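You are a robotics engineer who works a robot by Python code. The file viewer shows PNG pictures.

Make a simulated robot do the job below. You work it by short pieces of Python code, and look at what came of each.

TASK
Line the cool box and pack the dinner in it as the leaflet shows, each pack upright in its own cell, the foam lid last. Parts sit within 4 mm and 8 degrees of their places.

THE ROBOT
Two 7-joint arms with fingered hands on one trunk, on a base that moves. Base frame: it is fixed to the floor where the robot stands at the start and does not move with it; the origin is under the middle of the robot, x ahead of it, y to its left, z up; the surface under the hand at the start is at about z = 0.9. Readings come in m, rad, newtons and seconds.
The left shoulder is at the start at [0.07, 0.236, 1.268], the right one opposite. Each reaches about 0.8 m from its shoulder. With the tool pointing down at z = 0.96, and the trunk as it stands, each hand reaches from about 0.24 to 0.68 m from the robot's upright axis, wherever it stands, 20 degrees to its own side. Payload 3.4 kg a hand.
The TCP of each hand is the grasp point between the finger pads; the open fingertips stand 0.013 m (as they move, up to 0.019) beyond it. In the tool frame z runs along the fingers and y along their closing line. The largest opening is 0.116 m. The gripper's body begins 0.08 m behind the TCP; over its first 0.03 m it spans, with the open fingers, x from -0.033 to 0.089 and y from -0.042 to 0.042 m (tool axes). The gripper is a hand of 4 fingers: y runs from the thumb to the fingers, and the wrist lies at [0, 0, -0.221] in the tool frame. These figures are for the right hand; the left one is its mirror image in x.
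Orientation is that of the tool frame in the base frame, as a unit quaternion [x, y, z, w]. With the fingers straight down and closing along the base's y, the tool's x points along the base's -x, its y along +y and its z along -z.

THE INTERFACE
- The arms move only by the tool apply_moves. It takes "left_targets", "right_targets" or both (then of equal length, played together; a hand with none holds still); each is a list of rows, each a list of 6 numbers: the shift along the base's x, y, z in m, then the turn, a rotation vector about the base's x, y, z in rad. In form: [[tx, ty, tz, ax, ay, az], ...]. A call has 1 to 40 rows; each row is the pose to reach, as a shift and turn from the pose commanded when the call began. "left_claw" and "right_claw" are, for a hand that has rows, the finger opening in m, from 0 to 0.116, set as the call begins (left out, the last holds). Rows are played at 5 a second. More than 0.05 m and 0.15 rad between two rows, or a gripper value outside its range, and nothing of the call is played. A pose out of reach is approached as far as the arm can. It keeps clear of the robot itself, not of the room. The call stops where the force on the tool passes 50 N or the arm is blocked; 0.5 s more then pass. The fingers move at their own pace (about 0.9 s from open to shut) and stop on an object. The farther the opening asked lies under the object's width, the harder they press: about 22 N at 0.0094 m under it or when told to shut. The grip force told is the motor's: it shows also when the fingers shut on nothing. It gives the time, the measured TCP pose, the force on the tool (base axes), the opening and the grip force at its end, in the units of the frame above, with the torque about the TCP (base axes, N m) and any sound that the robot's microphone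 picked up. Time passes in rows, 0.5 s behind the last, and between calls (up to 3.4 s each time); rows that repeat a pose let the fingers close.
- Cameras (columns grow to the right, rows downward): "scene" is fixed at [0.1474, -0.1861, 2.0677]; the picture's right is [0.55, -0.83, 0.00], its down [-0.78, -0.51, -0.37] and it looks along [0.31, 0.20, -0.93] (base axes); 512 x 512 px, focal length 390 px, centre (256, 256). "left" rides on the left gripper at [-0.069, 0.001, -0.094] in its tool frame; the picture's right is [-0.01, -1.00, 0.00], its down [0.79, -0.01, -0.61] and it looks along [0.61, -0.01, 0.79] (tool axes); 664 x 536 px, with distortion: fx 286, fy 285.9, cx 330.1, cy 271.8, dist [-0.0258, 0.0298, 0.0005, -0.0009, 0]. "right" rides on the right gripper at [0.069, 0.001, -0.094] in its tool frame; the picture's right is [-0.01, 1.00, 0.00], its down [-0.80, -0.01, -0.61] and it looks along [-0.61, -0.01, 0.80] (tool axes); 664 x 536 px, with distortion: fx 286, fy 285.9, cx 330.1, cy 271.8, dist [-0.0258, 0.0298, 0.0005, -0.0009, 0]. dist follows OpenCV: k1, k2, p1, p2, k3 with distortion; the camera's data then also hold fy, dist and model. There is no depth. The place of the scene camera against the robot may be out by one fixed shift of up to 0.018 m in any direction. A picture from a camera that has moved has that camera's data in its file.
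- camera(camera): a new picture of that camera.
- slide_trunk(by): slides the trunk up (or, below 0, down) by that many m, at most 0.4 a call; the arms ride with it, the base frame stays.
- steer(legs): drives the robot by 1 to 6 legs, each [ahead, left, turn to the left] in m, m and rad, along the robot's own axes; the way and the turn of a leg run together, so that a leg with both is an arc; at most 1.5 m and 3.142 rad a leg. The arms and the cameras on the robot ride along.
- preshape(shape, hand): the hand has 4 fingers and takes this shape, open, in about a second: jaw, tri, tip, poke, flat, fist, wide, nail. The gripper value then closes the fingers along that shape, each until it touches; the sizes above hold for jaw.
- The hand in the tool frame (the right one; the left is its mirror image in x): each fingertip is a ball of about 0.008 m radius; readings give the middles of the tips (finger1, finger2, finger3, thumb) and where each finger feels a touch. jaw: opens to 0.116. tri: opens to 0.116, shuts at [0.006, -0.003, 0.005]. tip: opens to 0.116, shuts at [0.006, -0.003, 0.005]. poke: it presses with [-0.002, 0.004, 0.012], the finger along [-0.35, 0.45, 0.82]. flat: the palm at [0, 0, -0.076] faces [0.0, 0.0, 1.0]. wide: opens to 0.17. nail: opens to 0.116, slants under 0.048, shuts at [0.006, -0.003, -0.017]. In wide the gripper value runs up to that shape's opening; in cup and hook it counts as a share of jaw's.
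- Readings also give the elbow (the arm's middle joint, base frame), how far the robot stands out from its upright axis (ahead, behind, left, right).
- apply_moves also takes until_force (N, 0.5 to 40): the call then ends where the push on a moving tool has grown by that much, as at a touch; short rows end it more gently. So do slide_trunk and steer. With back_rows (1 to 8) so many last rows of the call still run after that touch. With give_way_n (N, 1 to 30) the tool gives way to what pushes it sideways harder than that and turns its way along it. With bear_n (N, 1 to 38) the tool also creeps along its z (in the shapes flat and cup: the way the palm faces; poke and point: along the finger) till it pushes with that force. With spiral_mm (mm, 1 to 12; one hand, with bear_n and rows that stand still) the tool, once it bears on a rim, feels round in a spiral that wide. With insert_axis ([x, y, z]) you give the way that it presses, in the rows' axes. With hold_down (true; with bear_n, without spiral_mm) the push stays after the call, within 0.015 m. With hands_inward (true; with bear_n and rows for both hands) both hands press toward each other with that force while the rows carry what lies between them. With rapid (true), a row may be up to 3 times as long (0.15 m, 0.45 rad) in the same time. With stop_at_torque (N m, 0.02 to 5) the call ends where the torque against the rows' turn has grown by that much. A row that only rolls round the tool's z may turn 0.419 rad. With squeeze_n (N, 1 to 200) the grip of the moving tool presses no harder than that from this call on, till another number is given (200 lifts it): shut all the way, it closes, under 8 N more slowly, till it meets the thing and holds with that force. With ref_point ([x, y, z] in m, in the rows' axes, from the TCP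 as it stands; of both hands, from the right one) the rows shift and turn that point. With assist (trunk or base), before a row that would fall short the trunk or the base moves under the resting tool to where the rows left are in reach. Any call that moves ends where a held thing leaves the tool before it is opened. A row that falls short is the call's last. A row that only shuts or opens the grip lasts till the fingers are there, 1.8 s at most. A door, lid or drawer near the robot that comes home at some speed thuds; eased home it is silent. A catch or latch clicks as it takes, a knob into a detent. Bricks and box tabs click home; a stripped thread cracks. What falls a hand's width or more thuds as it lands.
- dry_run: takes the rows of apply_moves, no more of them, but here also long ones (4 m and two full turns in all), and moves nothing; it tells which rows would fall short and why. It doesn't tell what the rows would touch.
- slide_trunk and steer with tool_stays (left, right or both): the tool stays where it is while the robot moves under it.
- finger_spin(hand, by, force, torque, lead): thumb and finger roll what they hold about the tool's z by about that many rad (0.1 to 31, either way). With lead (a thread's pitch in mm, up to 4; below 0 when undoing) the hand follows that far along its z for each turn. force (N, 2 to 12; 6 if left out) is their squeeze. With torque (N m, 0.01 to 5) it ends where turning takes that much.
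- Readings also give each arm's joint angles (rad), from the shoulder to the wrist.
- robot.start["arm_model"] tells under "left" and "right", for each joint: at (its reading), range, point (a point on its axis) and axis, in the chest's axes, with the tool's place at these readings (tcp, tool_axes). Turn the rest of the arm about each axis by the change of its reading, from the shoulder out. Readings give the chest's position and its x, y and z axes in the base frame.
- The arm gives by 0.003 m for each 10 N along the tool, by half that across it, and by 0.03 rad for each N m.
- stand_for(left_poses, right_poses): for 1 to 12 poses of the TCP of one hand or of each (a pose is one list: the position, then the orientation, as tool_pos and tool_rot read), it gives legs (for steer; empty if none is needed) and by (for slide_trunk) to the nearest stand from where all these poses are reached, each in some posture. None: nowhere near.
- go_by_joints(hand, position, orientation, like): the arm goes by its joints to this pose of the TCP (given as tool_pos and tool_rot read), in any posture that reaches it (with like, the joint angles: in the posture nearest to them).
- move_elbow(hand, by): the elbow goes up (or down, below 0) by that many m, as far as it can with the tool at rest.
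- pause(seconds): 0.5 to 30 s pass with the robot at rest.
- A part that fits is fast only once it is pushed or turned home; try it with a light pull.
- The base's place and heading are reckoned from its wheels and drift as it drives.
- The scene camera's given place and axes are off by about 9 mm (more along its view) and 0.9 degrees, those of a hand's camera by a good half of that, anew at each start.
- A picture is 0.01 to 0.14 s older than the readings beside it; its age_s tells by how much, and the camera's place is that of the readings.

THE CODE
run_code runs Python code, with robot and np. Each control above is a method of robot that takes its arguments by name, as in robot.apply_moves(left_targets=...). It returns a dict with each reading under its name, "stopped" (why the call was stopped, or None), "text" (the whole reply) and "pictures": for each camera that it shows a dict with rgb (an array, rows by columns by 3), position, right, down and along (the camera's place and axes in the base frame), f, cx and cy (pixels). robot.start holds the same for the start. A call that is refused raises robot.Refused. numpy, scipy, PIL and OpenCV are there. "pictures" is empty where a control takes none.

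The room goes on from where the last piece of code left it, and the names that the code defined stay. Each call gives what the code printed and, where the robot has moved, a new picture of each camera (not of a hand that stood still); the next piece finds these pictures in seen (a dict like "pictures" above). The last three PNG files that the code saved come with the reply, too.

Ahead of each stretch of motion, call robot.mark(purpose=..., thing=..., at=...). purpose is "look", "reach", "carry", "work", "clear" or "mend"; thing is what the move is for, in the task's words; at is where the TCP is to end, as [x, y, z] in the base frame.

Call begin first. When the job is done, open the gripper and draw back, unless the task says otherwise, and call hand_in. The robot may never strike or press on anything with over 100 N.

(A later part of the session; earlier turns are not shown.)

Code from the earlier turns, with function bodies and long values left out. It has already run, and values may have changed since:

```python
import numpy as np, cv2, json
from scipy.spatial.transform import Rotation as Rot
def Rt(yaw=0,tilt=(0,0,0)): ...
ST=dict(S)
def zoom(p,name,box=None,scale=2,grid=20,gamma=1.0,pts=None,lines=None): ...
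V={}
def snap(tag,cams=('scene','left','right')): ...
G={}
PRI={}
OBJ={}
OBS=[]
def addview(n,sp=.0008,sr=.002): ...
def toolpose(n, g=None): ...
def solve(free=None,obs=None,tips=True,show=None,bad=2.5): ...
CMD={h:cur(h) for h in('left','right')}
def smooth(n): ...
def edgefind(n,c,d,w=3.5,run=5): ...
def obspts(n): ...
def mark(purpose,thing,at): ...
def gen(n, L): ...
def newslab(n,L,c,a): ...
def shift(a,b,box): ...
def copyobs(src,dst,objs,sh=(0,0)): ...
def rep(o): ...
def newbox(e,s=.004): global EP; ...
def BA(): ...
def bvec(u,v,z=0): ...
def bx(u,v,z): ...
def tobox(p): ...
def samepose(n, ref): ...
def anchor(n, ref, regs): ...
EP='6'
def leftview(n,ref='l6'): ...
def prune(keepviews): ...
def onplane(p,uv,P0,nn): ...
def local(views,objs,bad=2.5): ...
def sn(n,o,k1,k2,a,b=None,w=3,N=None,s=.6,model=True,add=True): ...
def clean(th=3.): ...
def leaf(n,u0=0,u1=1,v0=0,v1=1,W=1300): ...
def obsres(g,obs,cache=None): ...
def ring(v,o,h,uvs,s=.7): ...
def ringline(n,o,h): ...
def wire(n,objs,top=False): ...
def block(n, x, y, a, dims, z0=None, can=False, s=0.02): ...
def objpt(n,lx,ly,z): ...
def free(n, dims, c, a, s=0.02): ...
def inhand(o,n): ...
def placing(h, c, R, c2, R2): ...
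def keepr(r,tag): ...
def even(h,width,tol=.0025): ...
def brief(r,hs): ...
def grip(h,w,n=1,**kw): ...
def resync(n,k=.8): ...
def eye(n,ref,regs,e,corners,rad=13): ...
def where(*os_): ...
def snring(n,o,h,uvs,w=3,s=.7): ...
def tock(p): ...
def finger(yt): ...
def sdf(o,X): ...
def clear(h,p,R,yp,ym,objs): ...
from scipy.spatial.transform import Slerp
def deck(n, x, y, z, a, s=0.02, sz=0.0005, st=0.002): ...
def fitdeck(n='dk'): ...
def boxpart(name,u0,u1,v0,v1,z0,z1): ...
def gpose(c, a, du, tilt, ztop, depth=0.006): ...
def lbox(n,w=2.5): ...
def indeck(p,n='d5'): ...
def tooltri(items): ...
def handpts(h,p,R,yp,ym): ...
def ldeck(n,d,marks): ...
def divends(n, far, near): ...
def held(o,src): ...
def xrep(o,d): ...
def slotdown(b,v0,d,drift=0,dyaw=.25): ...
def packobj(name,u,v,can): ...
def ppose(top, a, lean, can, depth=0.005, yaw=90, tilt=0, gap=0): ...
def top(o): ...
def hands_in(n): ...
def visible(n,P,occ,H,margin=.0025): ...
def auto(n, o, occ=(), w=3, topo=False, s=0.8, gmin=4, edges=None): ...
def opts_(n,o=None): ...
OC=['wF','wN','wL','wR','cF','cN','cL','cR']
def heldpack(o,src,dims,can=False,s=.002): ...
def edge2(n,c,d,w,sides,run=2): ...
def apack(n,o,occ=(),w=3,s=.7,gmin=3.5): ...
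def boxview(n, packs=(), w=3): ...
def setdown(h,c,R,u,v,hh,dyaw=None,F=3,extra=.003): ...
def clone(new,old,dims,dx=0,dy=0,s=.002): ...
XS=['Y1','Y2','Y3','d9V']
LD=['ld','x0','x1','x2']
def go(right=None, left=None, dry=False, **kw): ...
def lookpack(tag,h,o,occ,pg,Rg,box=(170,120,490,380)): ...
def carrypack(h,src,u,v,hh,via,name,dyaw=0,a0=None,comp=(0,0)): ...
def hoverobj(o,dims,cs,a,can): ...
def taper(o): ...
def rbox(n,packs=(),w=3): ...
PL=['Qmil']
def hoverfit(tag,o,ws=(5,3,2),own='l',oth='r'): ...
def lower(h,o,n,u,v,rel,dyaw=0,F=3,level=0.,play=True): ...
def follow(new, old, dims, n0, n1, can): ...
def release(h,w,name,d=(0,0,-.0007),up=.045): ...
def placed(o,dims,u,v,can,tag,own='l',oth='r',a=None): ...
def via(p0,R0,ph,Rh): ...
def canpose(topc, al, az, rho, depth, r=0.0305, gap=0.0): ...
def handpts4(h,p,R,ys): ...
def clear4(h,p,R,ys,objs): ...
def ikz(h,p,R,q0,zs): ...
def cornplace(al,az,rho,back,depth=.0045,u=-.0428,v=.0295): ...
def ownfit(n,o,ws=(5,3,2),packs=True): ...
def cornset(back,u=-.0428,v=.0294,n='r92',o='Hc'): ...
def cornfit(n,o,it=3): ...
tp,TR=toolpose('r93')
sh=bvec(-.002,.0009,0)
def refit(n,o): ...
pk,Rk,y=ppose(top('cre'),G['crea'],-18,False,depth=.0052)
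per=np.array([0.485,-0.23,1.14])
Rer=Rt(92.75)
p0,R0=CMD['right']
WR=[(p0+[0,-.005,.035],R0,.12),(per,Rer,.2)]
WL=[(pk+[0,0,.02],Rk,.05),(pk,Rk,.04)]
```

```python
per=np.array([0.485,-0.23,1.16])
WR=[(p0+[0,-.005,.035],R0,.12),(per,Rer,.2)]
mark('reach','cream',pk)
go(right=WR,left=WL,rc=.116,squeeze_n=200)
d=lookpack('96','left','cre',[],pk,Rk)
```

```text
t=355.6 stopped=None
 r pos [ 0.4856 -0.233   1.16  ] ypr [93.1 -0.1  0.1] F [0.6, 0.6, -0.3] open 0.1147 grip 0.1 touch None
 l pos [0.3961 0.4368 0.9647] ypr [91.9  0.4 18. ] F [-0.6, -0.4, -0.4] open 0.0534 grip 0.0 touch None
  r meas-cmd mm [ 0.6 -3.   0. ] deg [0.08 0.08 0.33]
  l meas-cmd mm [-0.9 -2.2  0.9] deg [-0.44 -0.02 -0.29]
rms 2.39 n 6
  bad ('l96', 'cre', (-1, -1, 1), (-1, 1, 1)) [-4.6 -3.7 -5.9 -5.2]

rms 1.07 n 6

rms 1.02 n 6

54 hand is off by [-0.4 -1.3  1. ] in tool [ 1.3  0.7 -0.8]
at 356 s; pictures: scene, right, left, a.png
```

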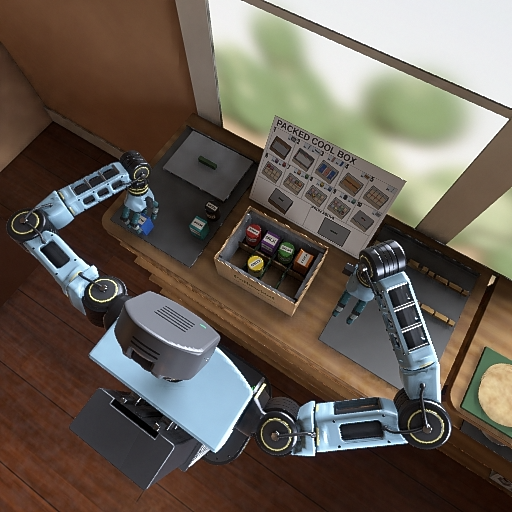

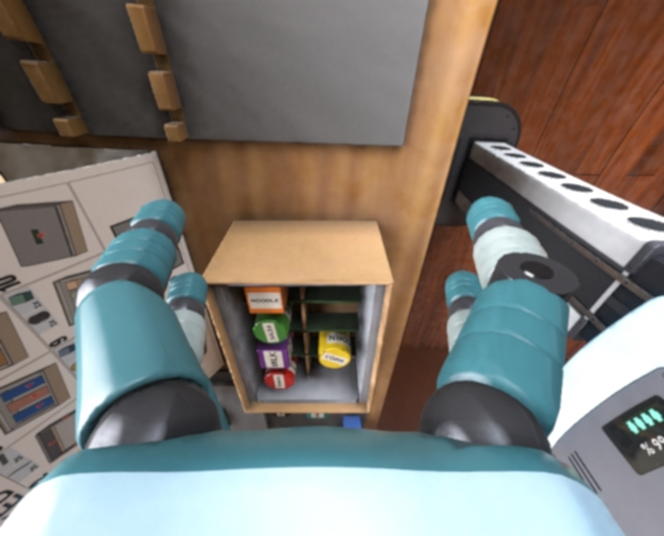

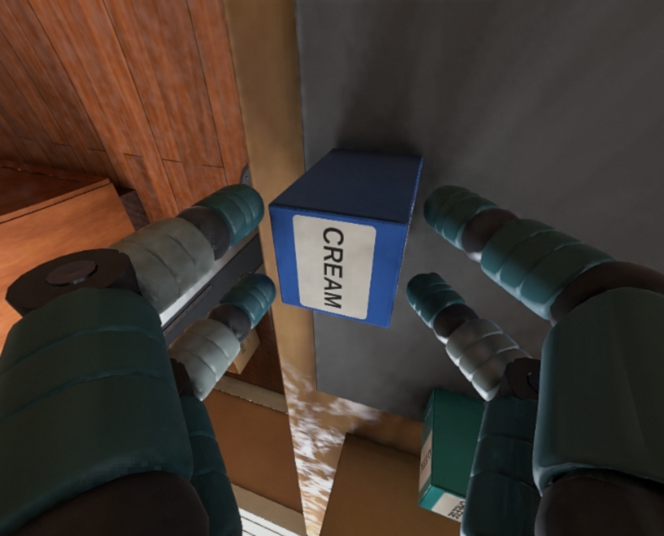

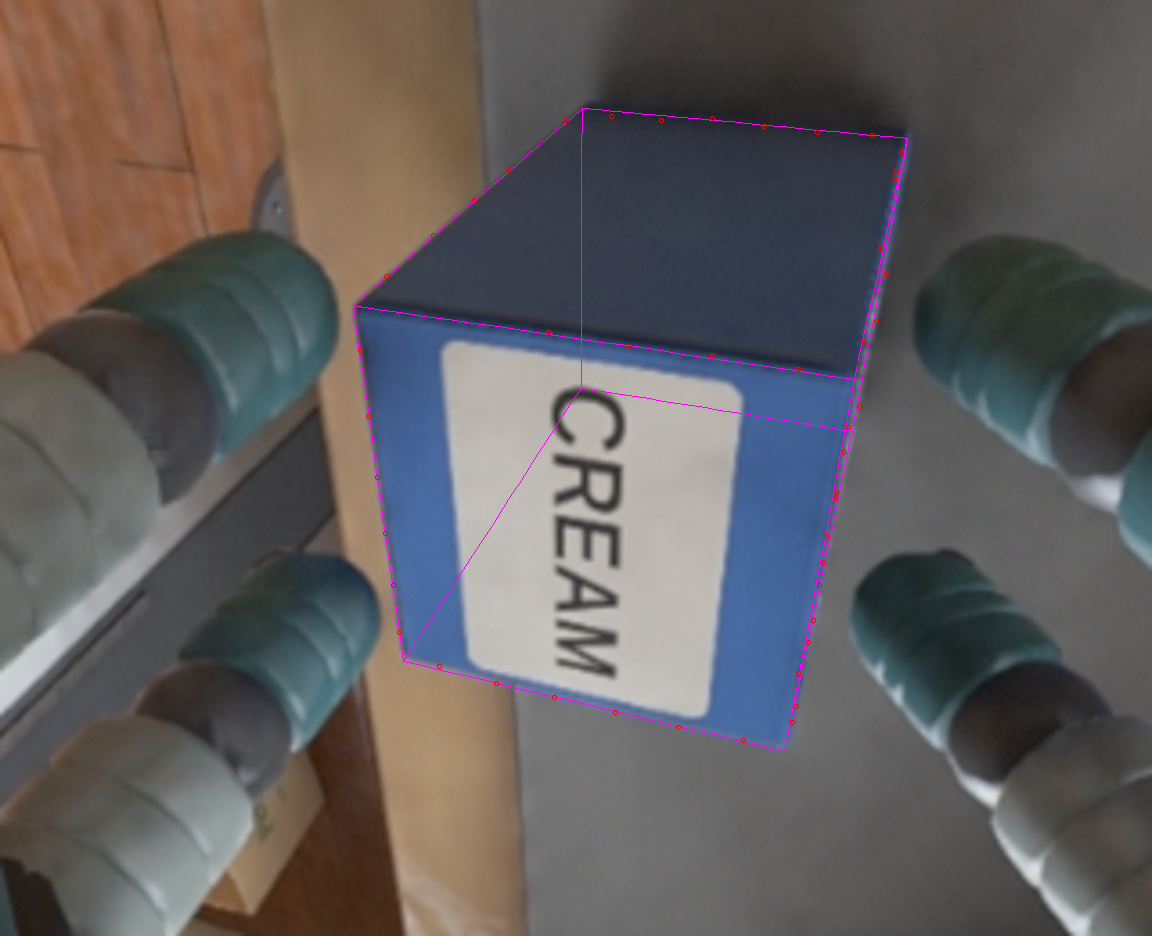

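```python
p0,R0=CMD['left']
go(left=[(p0+[.0002,.0009,-.0006],R0,.02)],sm=0)
d=lookpack('97','left','cre',[],pk,Rk)
assert np.abs(d).max()<.0014
grip('left',0.0,squeeze_n=10)
d=lookpack('98','left','cre',[],pk,Rk)
```

```text
t=356.2 stopped=None
 l pos [0.3975 0.4378 0.9635] ypr [91.9  0.4 18. ] F [0.3, 0.2, 0.3] open 0.0534 grip 0.1 touch None
  l meas-cmd mm [ 0.3 -2.1  0.3] deg [-0.44 -0.02 -0.29]
rms 1.58 n 6

rms 1.47 n 6
  bad ('l97', 'cre', (1, -1, 0), (1, 1, 0)) [-2.7 -2.9 -2.5  0.1  0.4  0.7]

rms 1.07 n 6

48 hand is off by [0.2 0.  0.1] in tool [-0.  -0.2 -0.2]
t=357.5 stopped=None
 l pos [0.3975 0.4379 0.9634] ypr [91.9  0.4 18. ] F [0.14, 0.24, -0.06] open 0.0404 grip 10.0 touch [[-0.0193, 0.022, 0.003], [0.019, 0.0219, 0.0026], [0.019, -0.0219, 0.0066], [-0.0184, -0.0218, 0.0061]]
rms 1.46 n 6
  bad ('l98', 'cre', (-1, 1, 0), (1, 1, 0)) [ 2.3 -0.9 -1.2  2.8 -1.3]

rms 1.23 n 6
  bad ('l98', 'cre', (1, -1, 0), (1, 1, 0)) [-1.2 -2.2]

rms 1.17 n 6

39 hand is off by [-0.4 -0.7 -1.1] in tool [0.7 0.1 1.2]
at 358 s; pictures: scene, left, a.png
```

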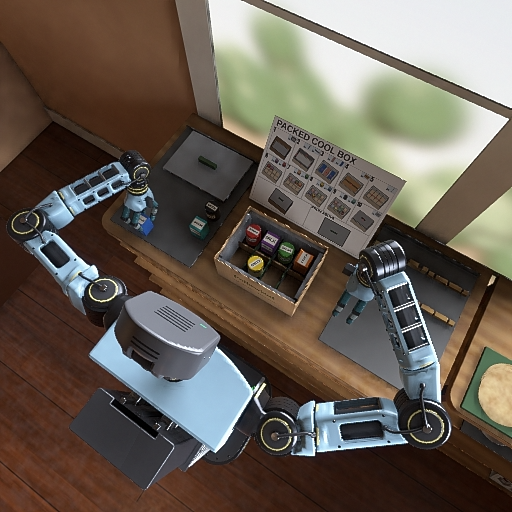

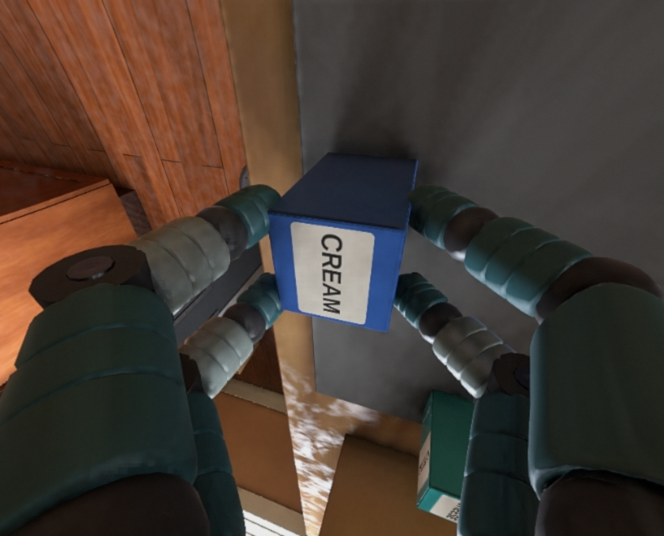

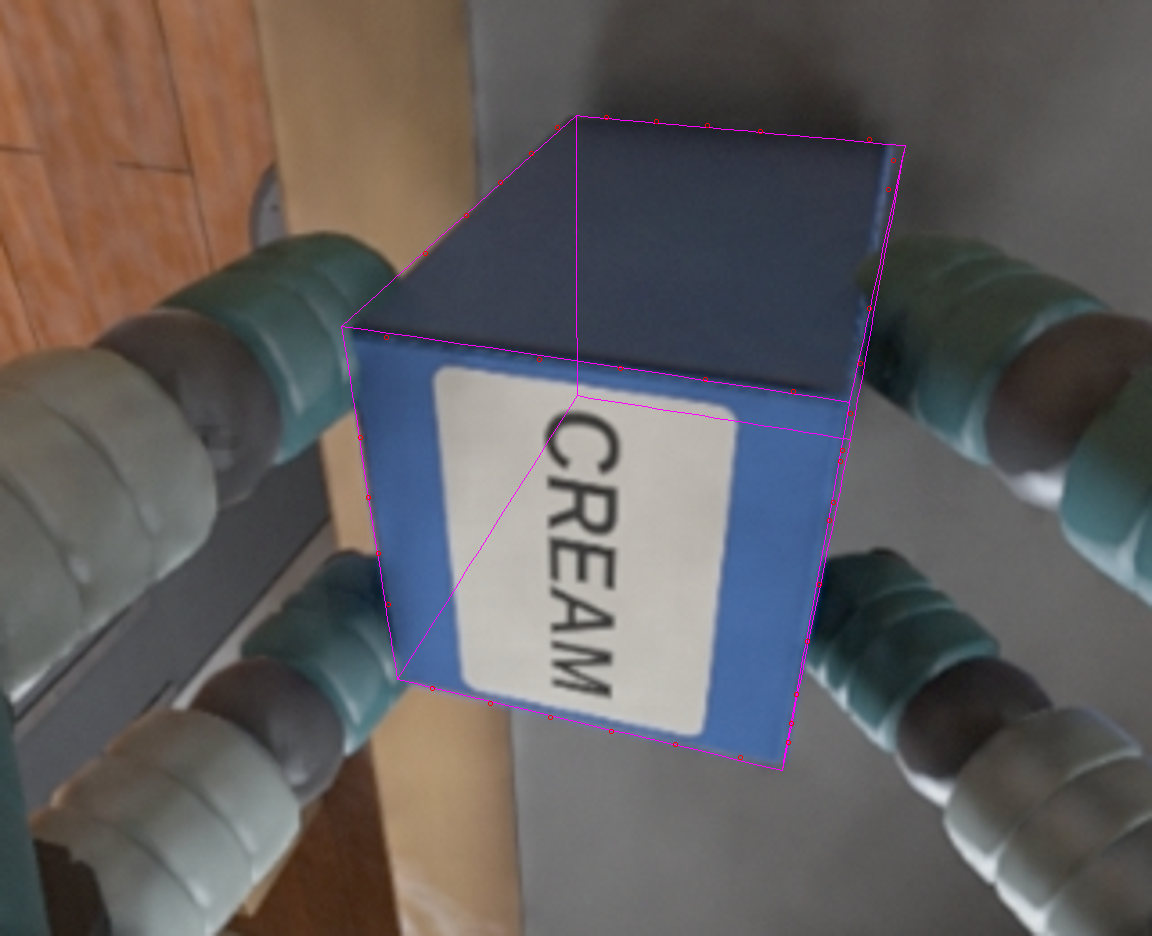

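```python
def carry2(h,src,u,v,hh,via,name,pre=0,a0=None,dry=False):
    c0=OBJ[src](G)((0,0,.5));R00=Rot.from_euler('z',G[src+'a'] if a0 is None else a0)
    cs=bx(u,v,.9885+hh/2)
    ph,Rh=placing(h,c0,R00,cs,Rot.from_rotvec(np.radians(pre)*bvec(0,1,0))*Rot.from_euler('z',BA()));p0,R0=CMD[h]
    W=via(p0,R0,ph,Rh)+[(ph+[0,0,.04],Rh,.12),(ph,Rh,.07)]
    print(ph,clear(h,ph-[0,0,.041],Rh,.028,.028,OC+LD+PL))
    if dry: return go(**{h:W},dry=True)
    mark('carry',name,ph-[0,0,.041]);go(**{h:W});return cs
resync('l97',.8)
def via(p0,R0,ph,Rh):
    sl=Slerp([0,1],Rot.concatenate([R0,Rh]))
    return [(p0+[0,0,.025],R0,.07),(p0+[.012,-.03,.09],sl(.2),.16),((0.452,0.22,1.11),Rh,.22),((ph[0],ph[1]+.012,1.11),Rh,.16)]
print(carry2('left','cre',-.042,.087,G['crH'],via,'cream',pre=-2,dry=True))
```

```text
resync left [ 0.  -0.9  0.7] [-0.19  0.11 -0.08]
[0.4618 0.1032 1.0429] {'wF': 57.1, 'wN': 2.3, 'wL': 2.6, 'wR': 168.3, 'cF': 70.4, 'cN': 11.8, 'cL': 15.4, 'cR': 176.3, 'ld': 7.5, 'x0': 115.5, 'x1': 58.3, 'x2': 3.2, 'Qmil': 13.9, 'Qtom': 5.9, 'Qnoo': 125.6, 'Qsal': 68.7, 'Qcor': 17.0}
19 ['every row is in reach']
True
at 358 s; pictures: scene
```

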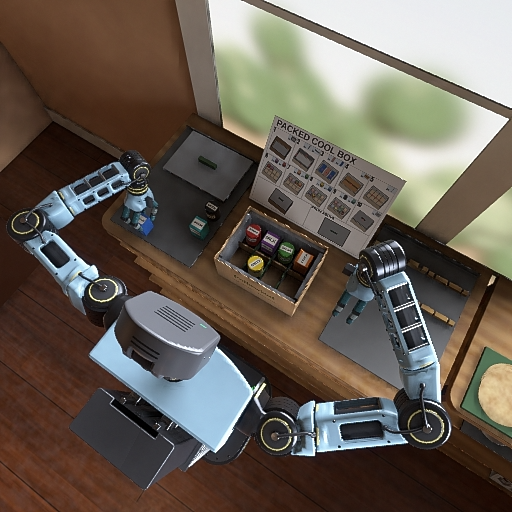

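```python
cs=carry2('left','cre',-.042,.087,G['crH'],via,'cream',pre=-2)
snap('99');addview('l99',.0013);addview('r99',.0013)
hoverobj('Hk',('crW','crL','crH'),cs+bvec(-.001,0,0),BA(),False)
c,R=hoverfit('99','Hk')
zoom(V['l99'],'a.png',(130,30,560,420),scale=3,grid=0,gamma=.7,lines=wire('l99',['Hk','box'+EP]+XS,top=False),pts=opts_('l99'))
zoom(V['r99'],'b.png',(180,200,440,430),scale=4.5,grid=0,gamma=.8,lines=wire('r99',['Hk','box'+EP]),pts=opts_('r99'))
```

```text
[0.4618 0.1032 1.0429] {'wF': 57.1, 'wN': 2.3, 'wL': 2.6, 'wR': 168.3, 'cF': 70.4, 'cN': 11.8, 'cL': 15.4, 'cR': 176.3, 'ld': 7.5, 'x0': 115.5, 'x1': 58.3, 'x2': 3.2, 'Qmil': 13.9, 'Qtom': 5.9, 'Qnoo': 125.6, 'Qsal': 68.7, 'Qcor': 17.0}
t=362.5 stopped=None
 l pos [0.4613 0.1026 1.0414] ypr [92.4  0.2 15.8] F [-0.6, -0.3, -1.5] open 0.0406 grip 9.9 touch [[-0.0189, 0.0221, 0.0026], [0.0192, 0.0223, 0.0034], [0.0191, -0.0233, 0.0063], [-0.018, -0.0209, 0.006]]
  l meas-cmd mm [-0.5 -0.6 -1.5] deg [-0.04 -0.3  -0.34]
rms 1.38 n 18
  bad ('l99', 'Hk', (-1, -1, 1), (1, -1, 1)) [-0.6 -0.5  8.1 -0.5 -0.6  7.3]
Hkx=0.4604(0.3) Hky=0.1041(0.3) Hkz=1.0205(0.4) Hka=0.0518(4.2) Hkp=-0.0032(4.4) Hkr=0.0036(4.7)
rms 0.73 n 18
Hkx=0.4604(0.3) Hky=0.1038(0.3) Hkz=1.0206(0.4) Hka=0.0493(4.8) Hkp=0.0010(5.9) Hkr=0.0041(4.9)
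rms 0.75 n 18
Hkx=0.4604(0.2) Hky=0.1038(0.3) Hkz=1.0209(0.3) Hka=0.0496(4.7) Hkp=-0.0014(4.5) Hkr=0.0056(4.6)
tool [0.4612 0.1036 1.0427] cmd [0.4618 0.1032 1.0429] in hand [-0.2 -5.2 21.2] obj in box [ -42.5   87.8 1020.9] ypr [ 0.06 -0.08  0.32]
bottom [-42.4  88.  988.7] top [ -42.5   87.7 1053.1]
at 363 s; pictures: scene, left, a.png, b.png
```

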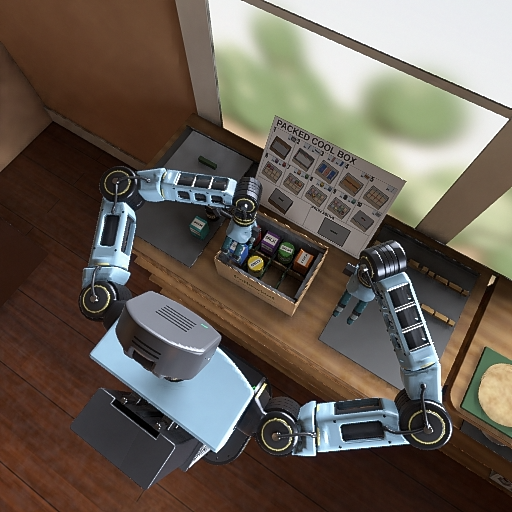

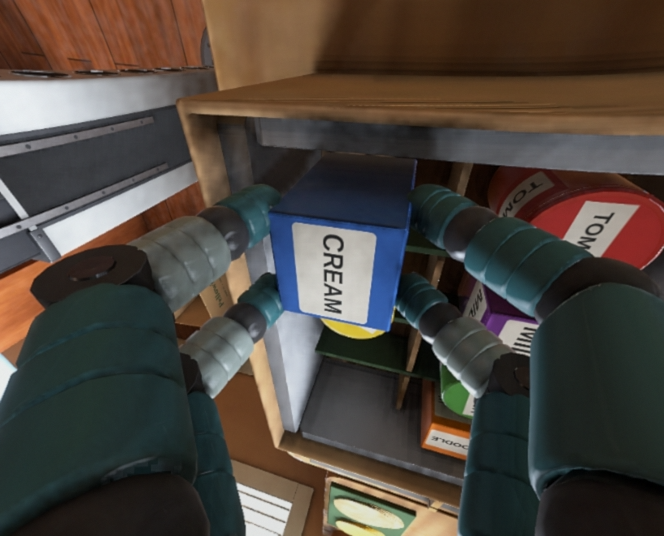

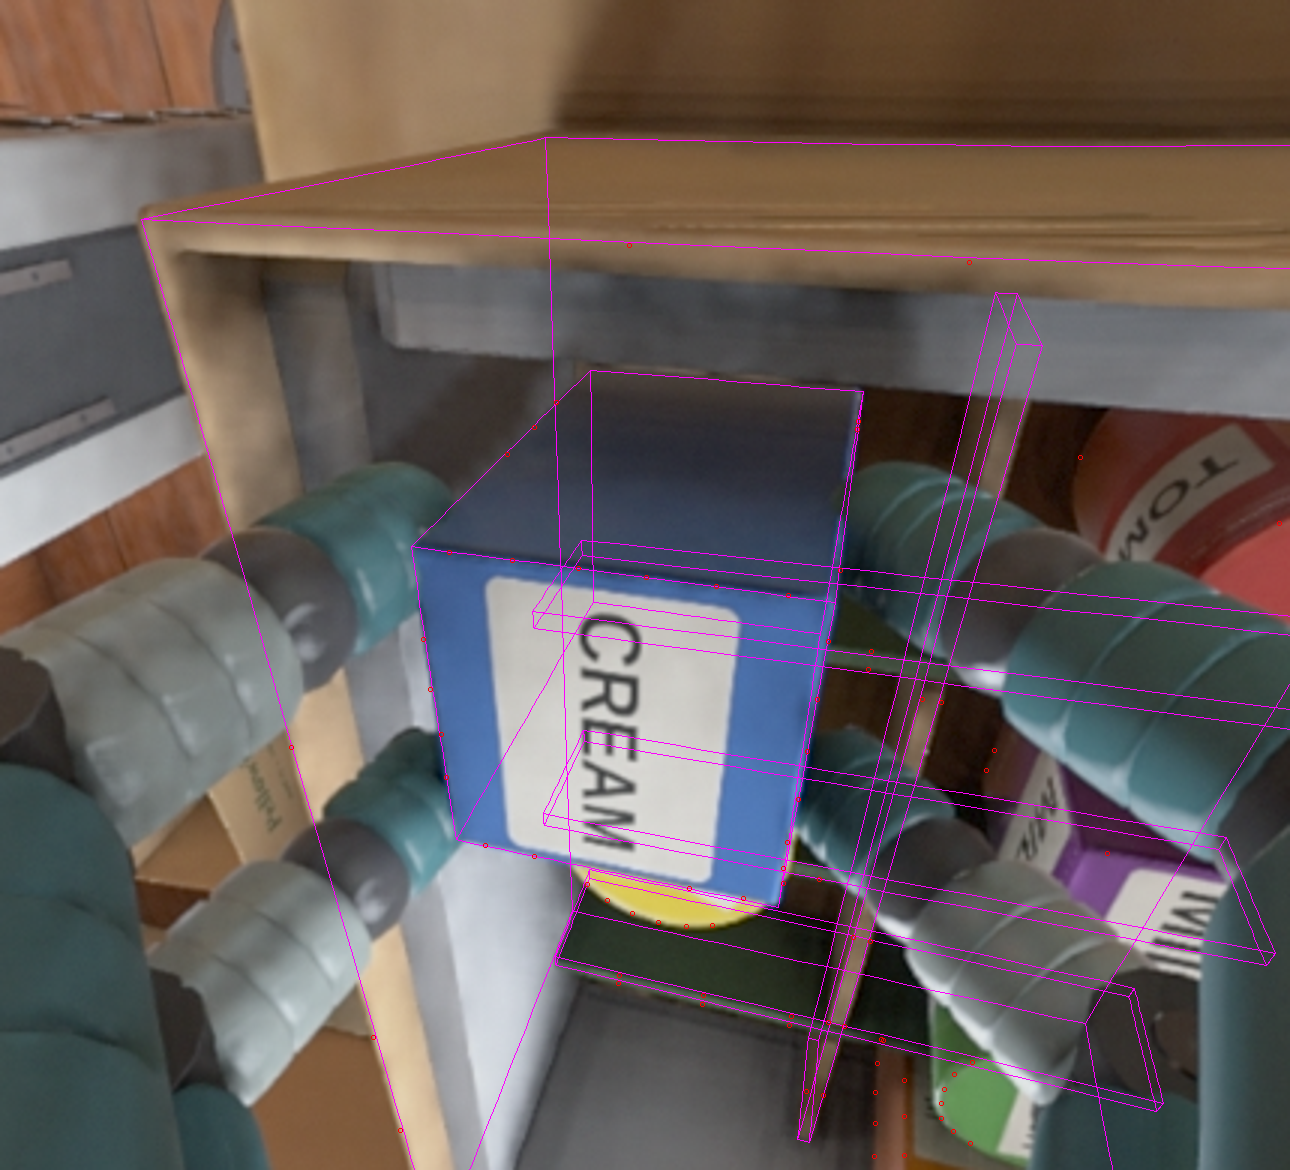

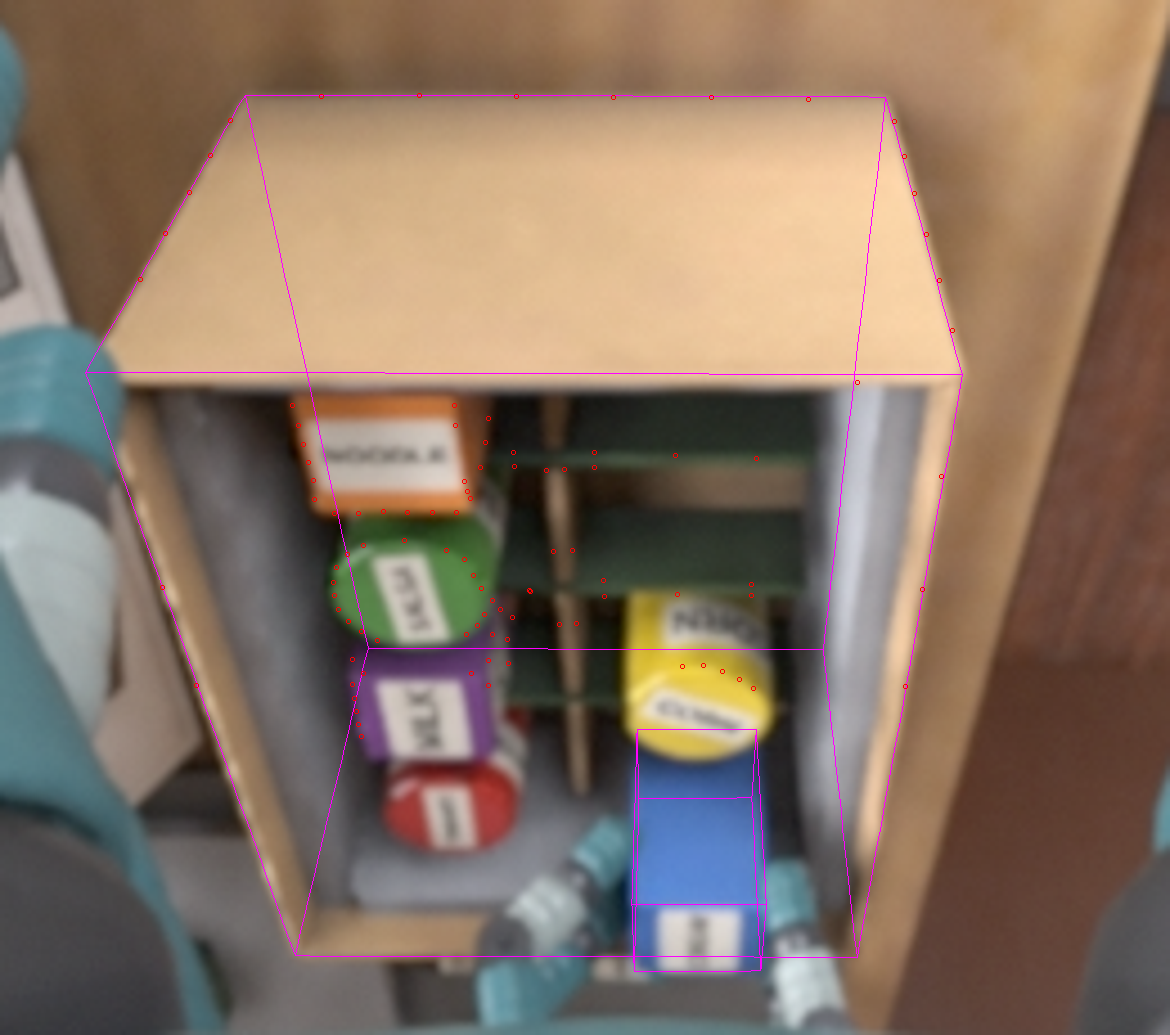

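```python
mark('carry','cream',CMD['left'][0]-[0,0,.041])
lower('left','Hk','l99',-.0427,.0877,.047)
snap('100');addview('l100',.0013);addview('r100',.0013)
follow('Sk','Hk',('crW','crL','crH'),'l99','l100',False)
c,R=hoverfit('100','Sk',ws=(5,3,2))
zoom(V['l100'],'a.png',(130,30,560,420),scale=3,grid=0,gamma=.7,lines=wire('l100',['Sk','box'+EP]+XS,top=False),pts=opts_('l100'))
zoom(V['r100'],'b.png',(180,200,440,430),scale=4.5,grid=0,gamma=.8,lines=wire('r100',['Sk','box'+EP]),pts=opts_('r100'))
```

```text
released room {'wN': -1.0, 'wL': 2.7, 'cN': 9.0, 'ld': 5.0, 'x2': 2.4, 'Qtom': 5.7}
t=365.5 stopped=stopped in row 11 (left hand): the force on the tool changed by as much as was asked; the commanded pose now lies on the row's line, as far along as the tool got
 l pos [0.4597 0.1019 1.0011] ypr [92.4  0.2 15.8] F [-0.6, -0.5, -0.8] open 0.0401 grip 10.0 touch [[-0.0194, 0.0215, 0.002], [0.0193, 0.0228, 0.0036], [0.0195, -0.0218, 0.0061], [-0.0181, -0.0221, 0.0064]]
  l meas-cmd mm [-1.9 -1.  -0. ] deg [-0.04 -0.3  -0.34]
went down 40.3 expected 41.2
rms 0.89 n 18
Skx=0.4608(0.3) Sky=0.1021(0.4) Skz=0.9797(0.4) Ska=0.0717(5.5) Skp=-0.0116(7.3) Skr=0.0116(5.9)
rms 0.88 n 18
Skx=0.4606(0.2) Sky=0.1021(0.4) Skz=0.9797(0.4) Ska=0.0704(4.8) Skp=-0.0101(3.8) Skr=0.0115(5.7)
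rms 0.87 n 18
Skx=0.4605(0.2) Sky=0.1021(0.4) Skz=0.9798(0.4) Ska=0.0709(4.8) Skp=-0.0105(3.8) Skr=0.0117(5.7)
tool [0.4607 0.1013 1.0009] cmd [0.4616 0.1029 1.0011] in hand [-0.9 -5.6 20.4] obj in box [-42.5  86.2 979.8] ypr [ 1.28 -0.6   0.67]
bottom [-42.1  86.5 947.6] top [ -42.8   85.8 1012. ]
at 365 s; pictures: scene, left, a.png, b.png
```

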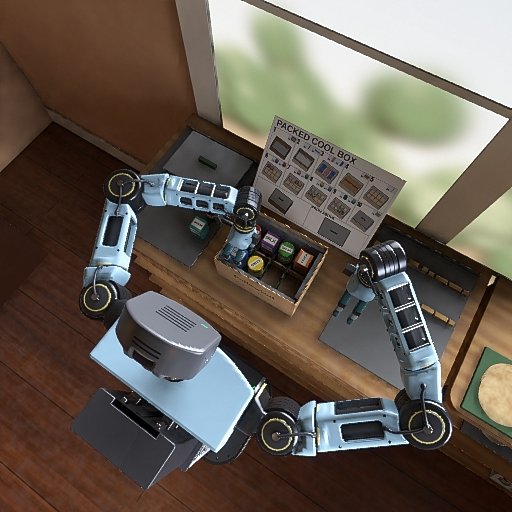

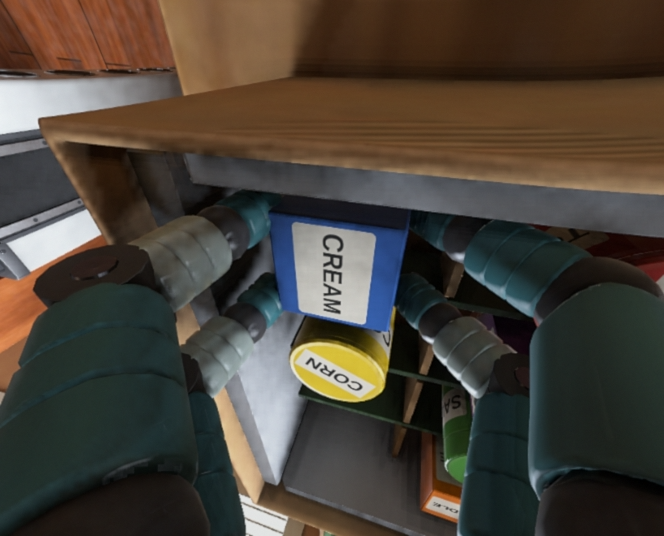

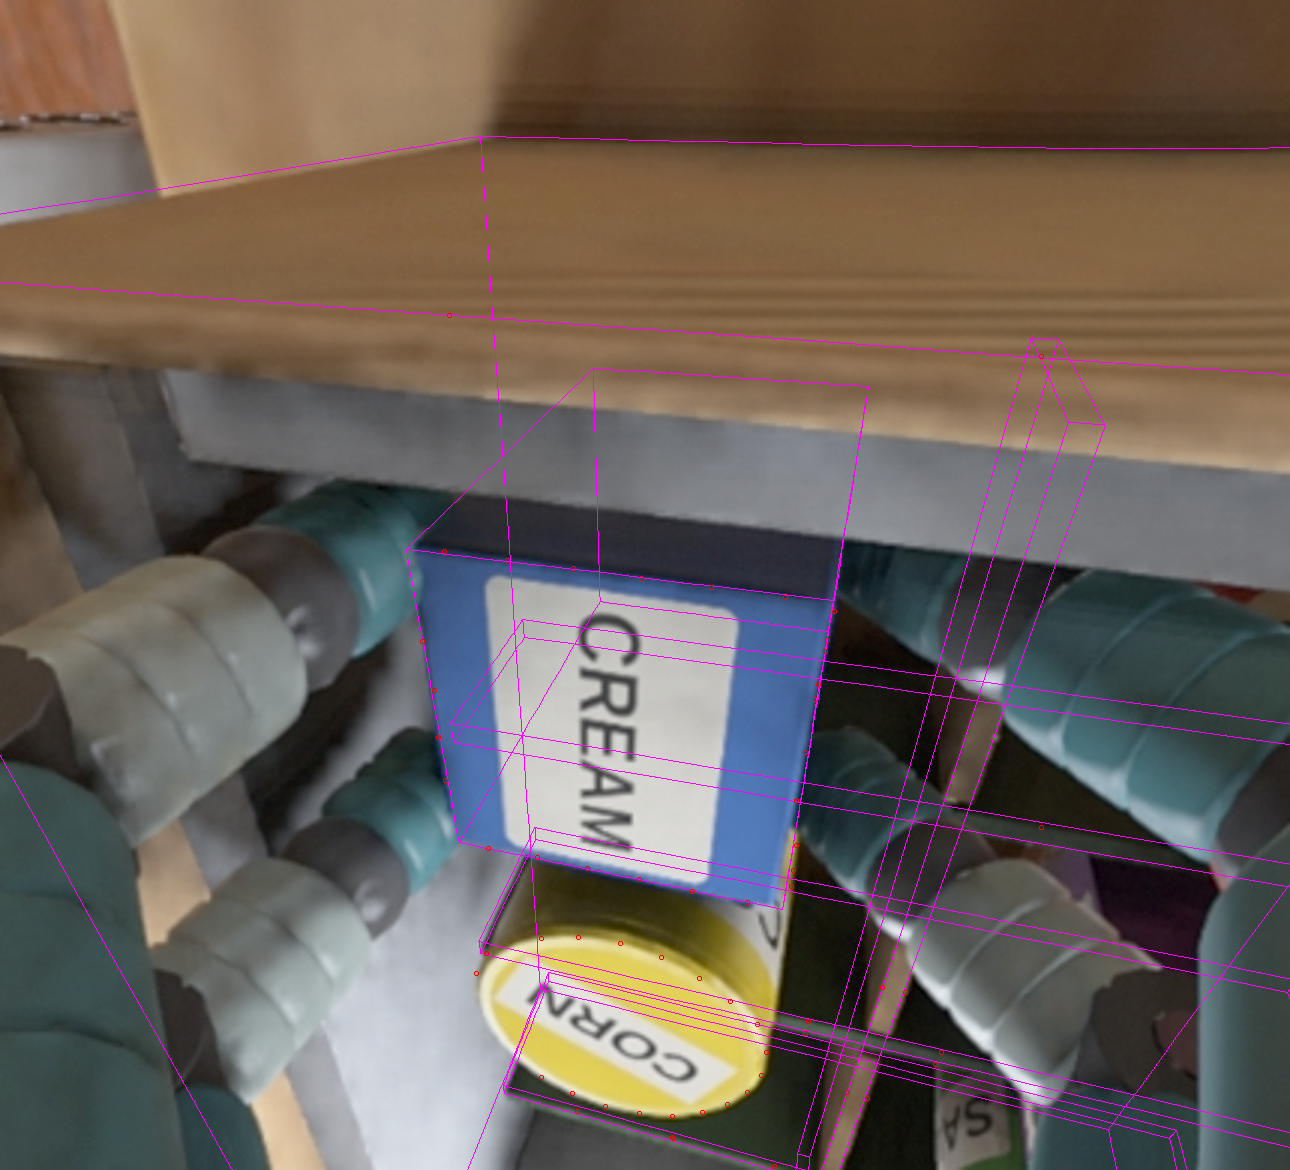

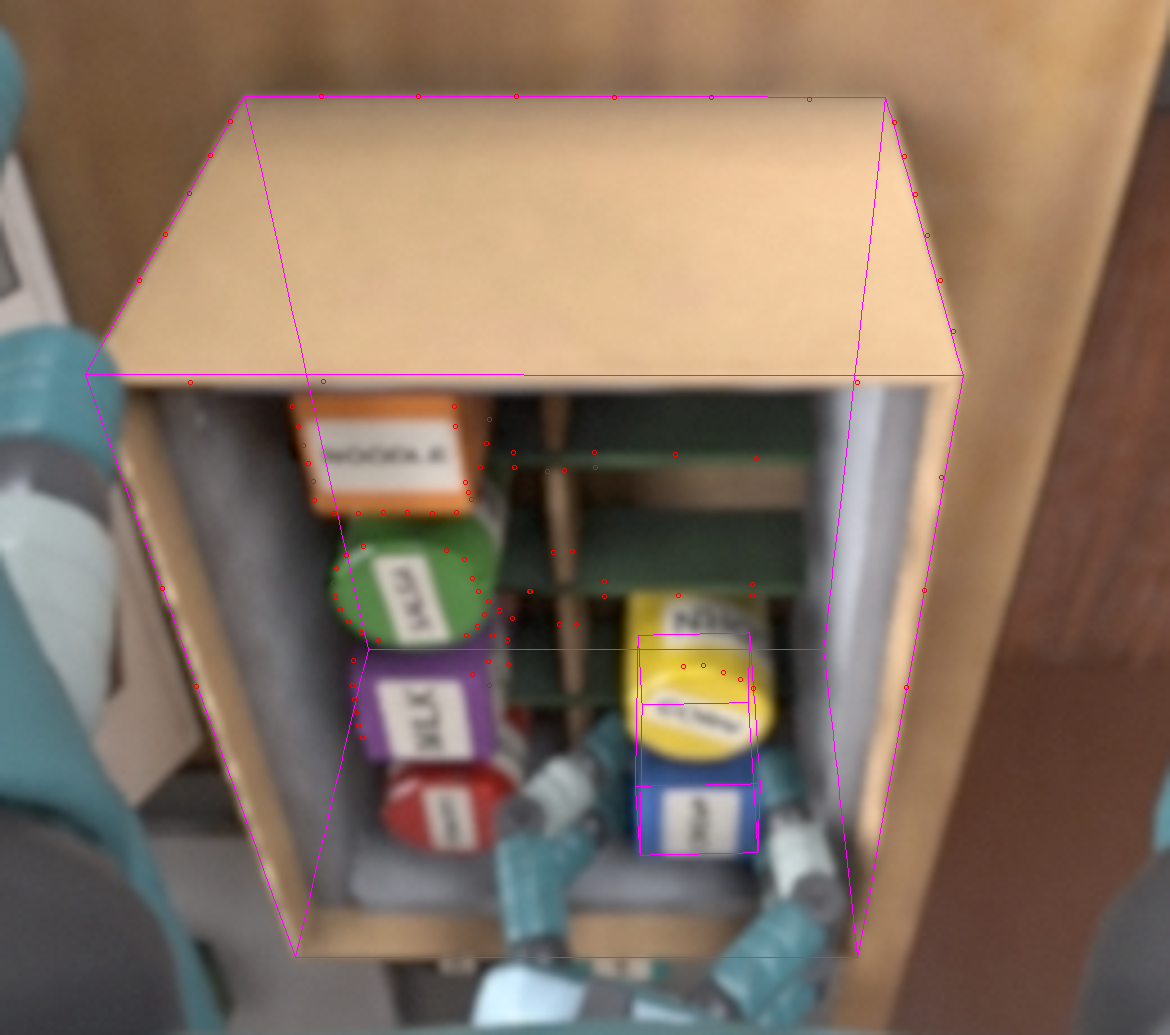

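```python
release('left',.0465,'cream',d=(.0005,0,-.0007),up=.05)
snap('101');addview('l101',.0013);addview('r101',.0013)
placed('Qcre',('crW','crL','crH'),-.0425,.087,False,'101')
zoom(V['l101'],'a.png',(130,30,560,420),scale=3,grid=0,gamma=.7,lines=wire('l101',['Qcre','box'+EP]+XS,top=False),pts=opts_('l101'))
zoom(V['r101'],'b.png',(180,200,440,430),scale=4.5,grid=0,gamma=.8,lines=wire('r101',['Qcre','box'+EP]),pts=opts_('r101'))
```

```text
t=366.6 stopped=None
 l pos [0.4609 0.1031 0.9999] ypr [92.4  0.2 15.8] F [0.09, -0.13, 0.05] open 0.0458 grip 0.1 touch None
  l meas-cmd mm [-1.2  0.2 -0.5] deg [-0.04 -0.3  -0.34]
[[-0.0189, 0.0306, 0.0044], [0.0189, 0.0309, 0.0044], [0.0193, -0.0305, 0.0045], [-0.0182, -0.03, 0.0038]]
t=368.2 stopped=None
 l pos [0.4606 0.101  1.0505] ypr [92.4  0.2 15.8] F [-0.1, -0.4, 0.2] open 0.0473 grip 0.0 touch None
  l meas-cmd mm [-1.5 -1.9  0.1] deg [-0.04 -0.3  -0.34]
rms 0.84 n 16
Qcrex=0.4599(0.2) Qcrey=0.1022(0.2) Qcrea=0.0503(5.2) Qcrez=0.9469(0.3)
rms 0.72 n 16
Qcrex=0.4595(0.2) Qcrey=0.1023(0.2) Qcrea=0.0447(4.7) Qcrez=0.9471(0.3)
rms 0.72 n 16
Qcrex=0.4596(0.2) Qcrey=0.1023(0.2) Qcrea=0.0445(4.8) Qcrez=0.9473(0.3)
Qcre [-43.4  86.4] yaw -0.24
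at 368 s; pictures: scene, left, a.png, b.png
```

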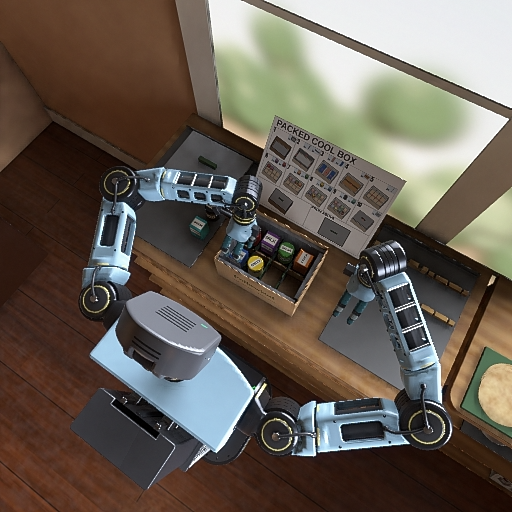

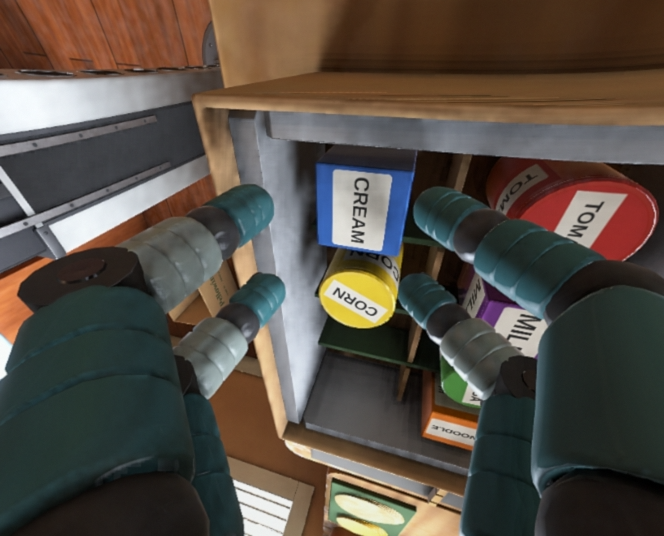

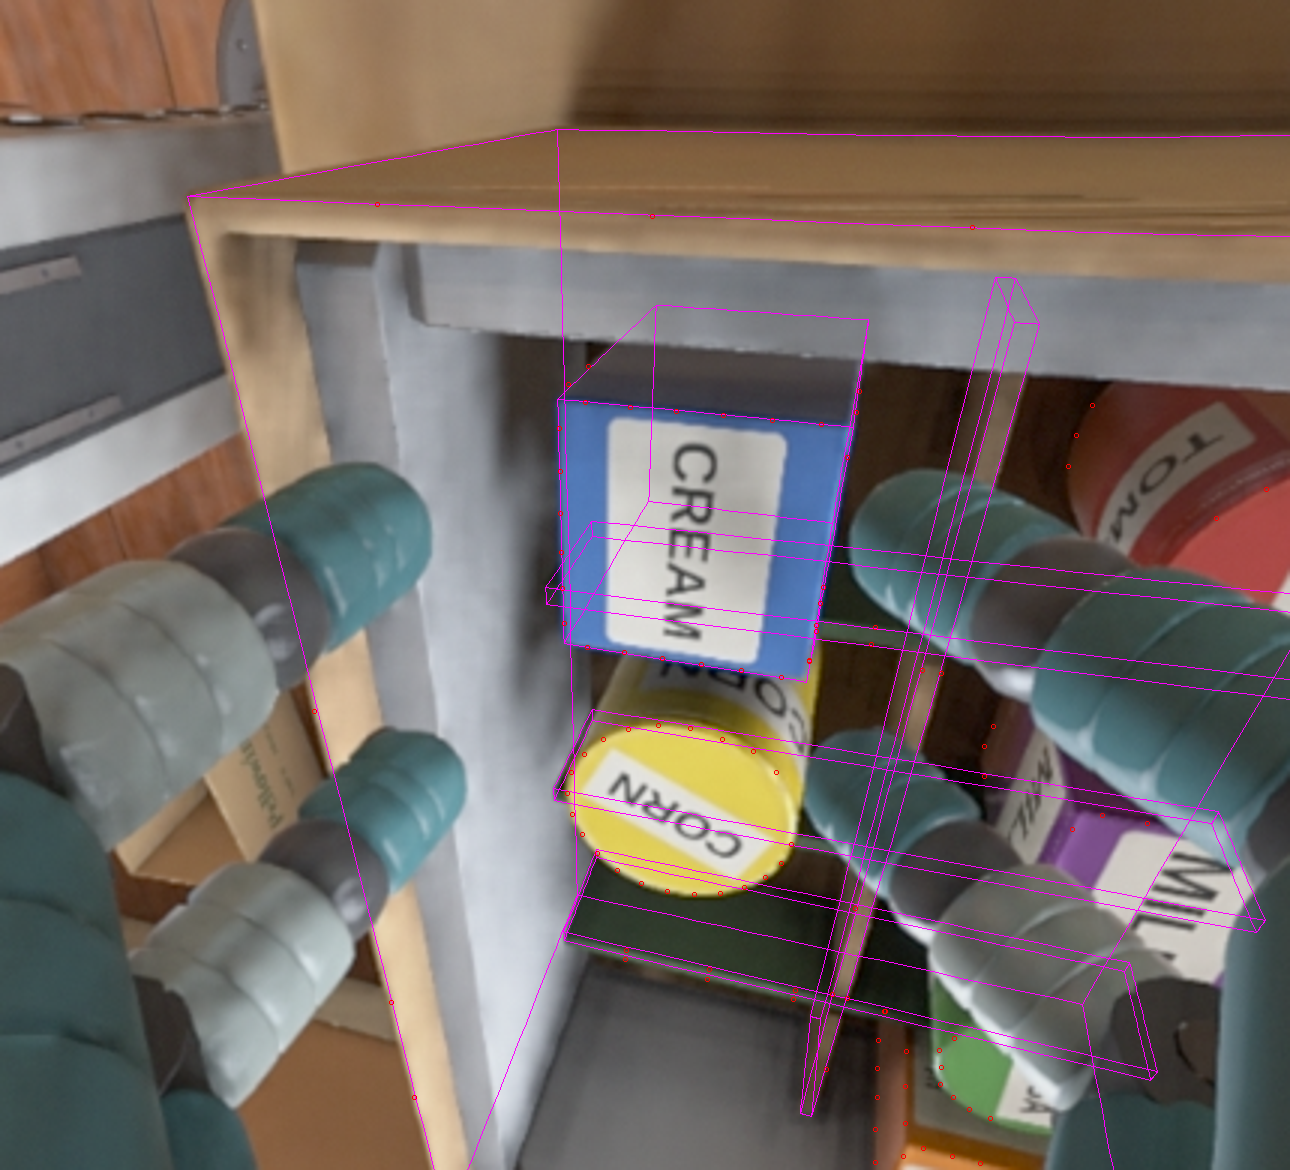

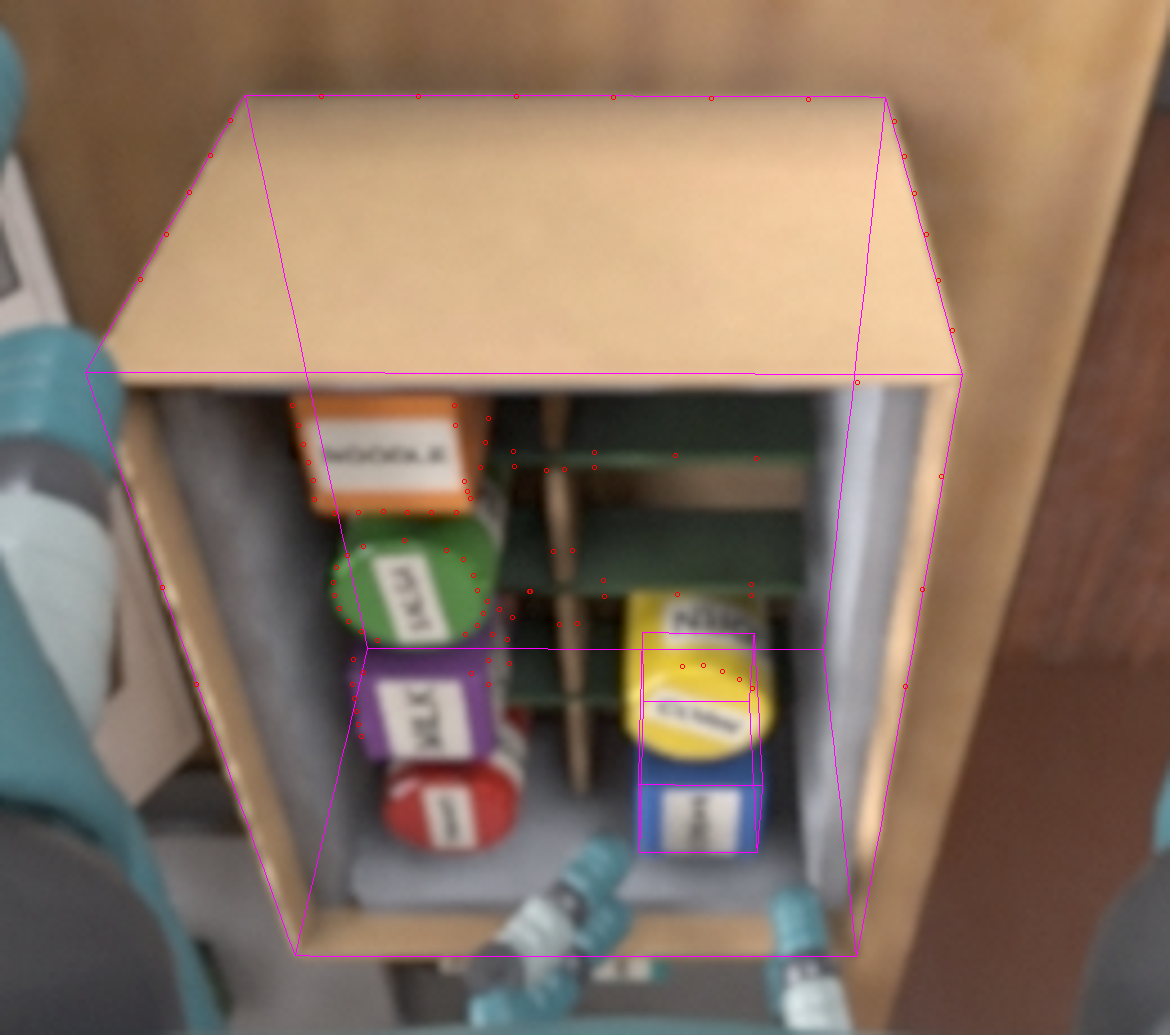

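```python
resync('l101',.7)
aB=BA();G['beH']=.063
pg,Rg,y=ppose(top('bea'),aB,-15,True,depth=.005)
print(pg,clear('left',pg,Rg,.031,.031,['che','lid']+OC))
p0,R0=CMD['left']
mark('reach','bean',pg)
pre=pg+[0,0,.035]
W=[(p0+[.003,.005,.03],R0,.12),((0.50,0.19,1.085),Rg,.2),(pg+[-.004,-.005,.075],Rg,.18),(pre,Rg,.1)]
go(left=W)
d=lookpack('102','left','bea',['che'],pre,Rg,box=(200,90,520,350))
```

```text
resync left [-1.  -0.6  0.4] [ 0.12 -0.24 -0.09]
[0.5605 0.2772 0.9656] {'che': 14.4, 'lid': 37.4, 'wF': 80.4, 'wN': 143.8, 'wL': 80.2, 'wR': 324.4, 'cF': 73.5, 'cN': 150.8, 'cL': 73.2, 'cR': 336.2}
t=371.0 stopped=None
 l pos [0.5621 0.276  0.9994] ypr [92.6  0.4 15.1] F [0.6, 0.7, 0.2] open 0.0473 grip 0.2 touch None
  l meas-cmd mm [ 1.6 -1.2 -1.2] deg [-0.4   0.03 -0.2 ]
rms 0.88 n 6

rms 0.87 n 6

rms 0.87 n 6

34 hand is off by [ 2.   0.3 -0.8] in tool [-0.2 -2.1  0.3]
at 371 s; pictures: scene, left, a.png
```

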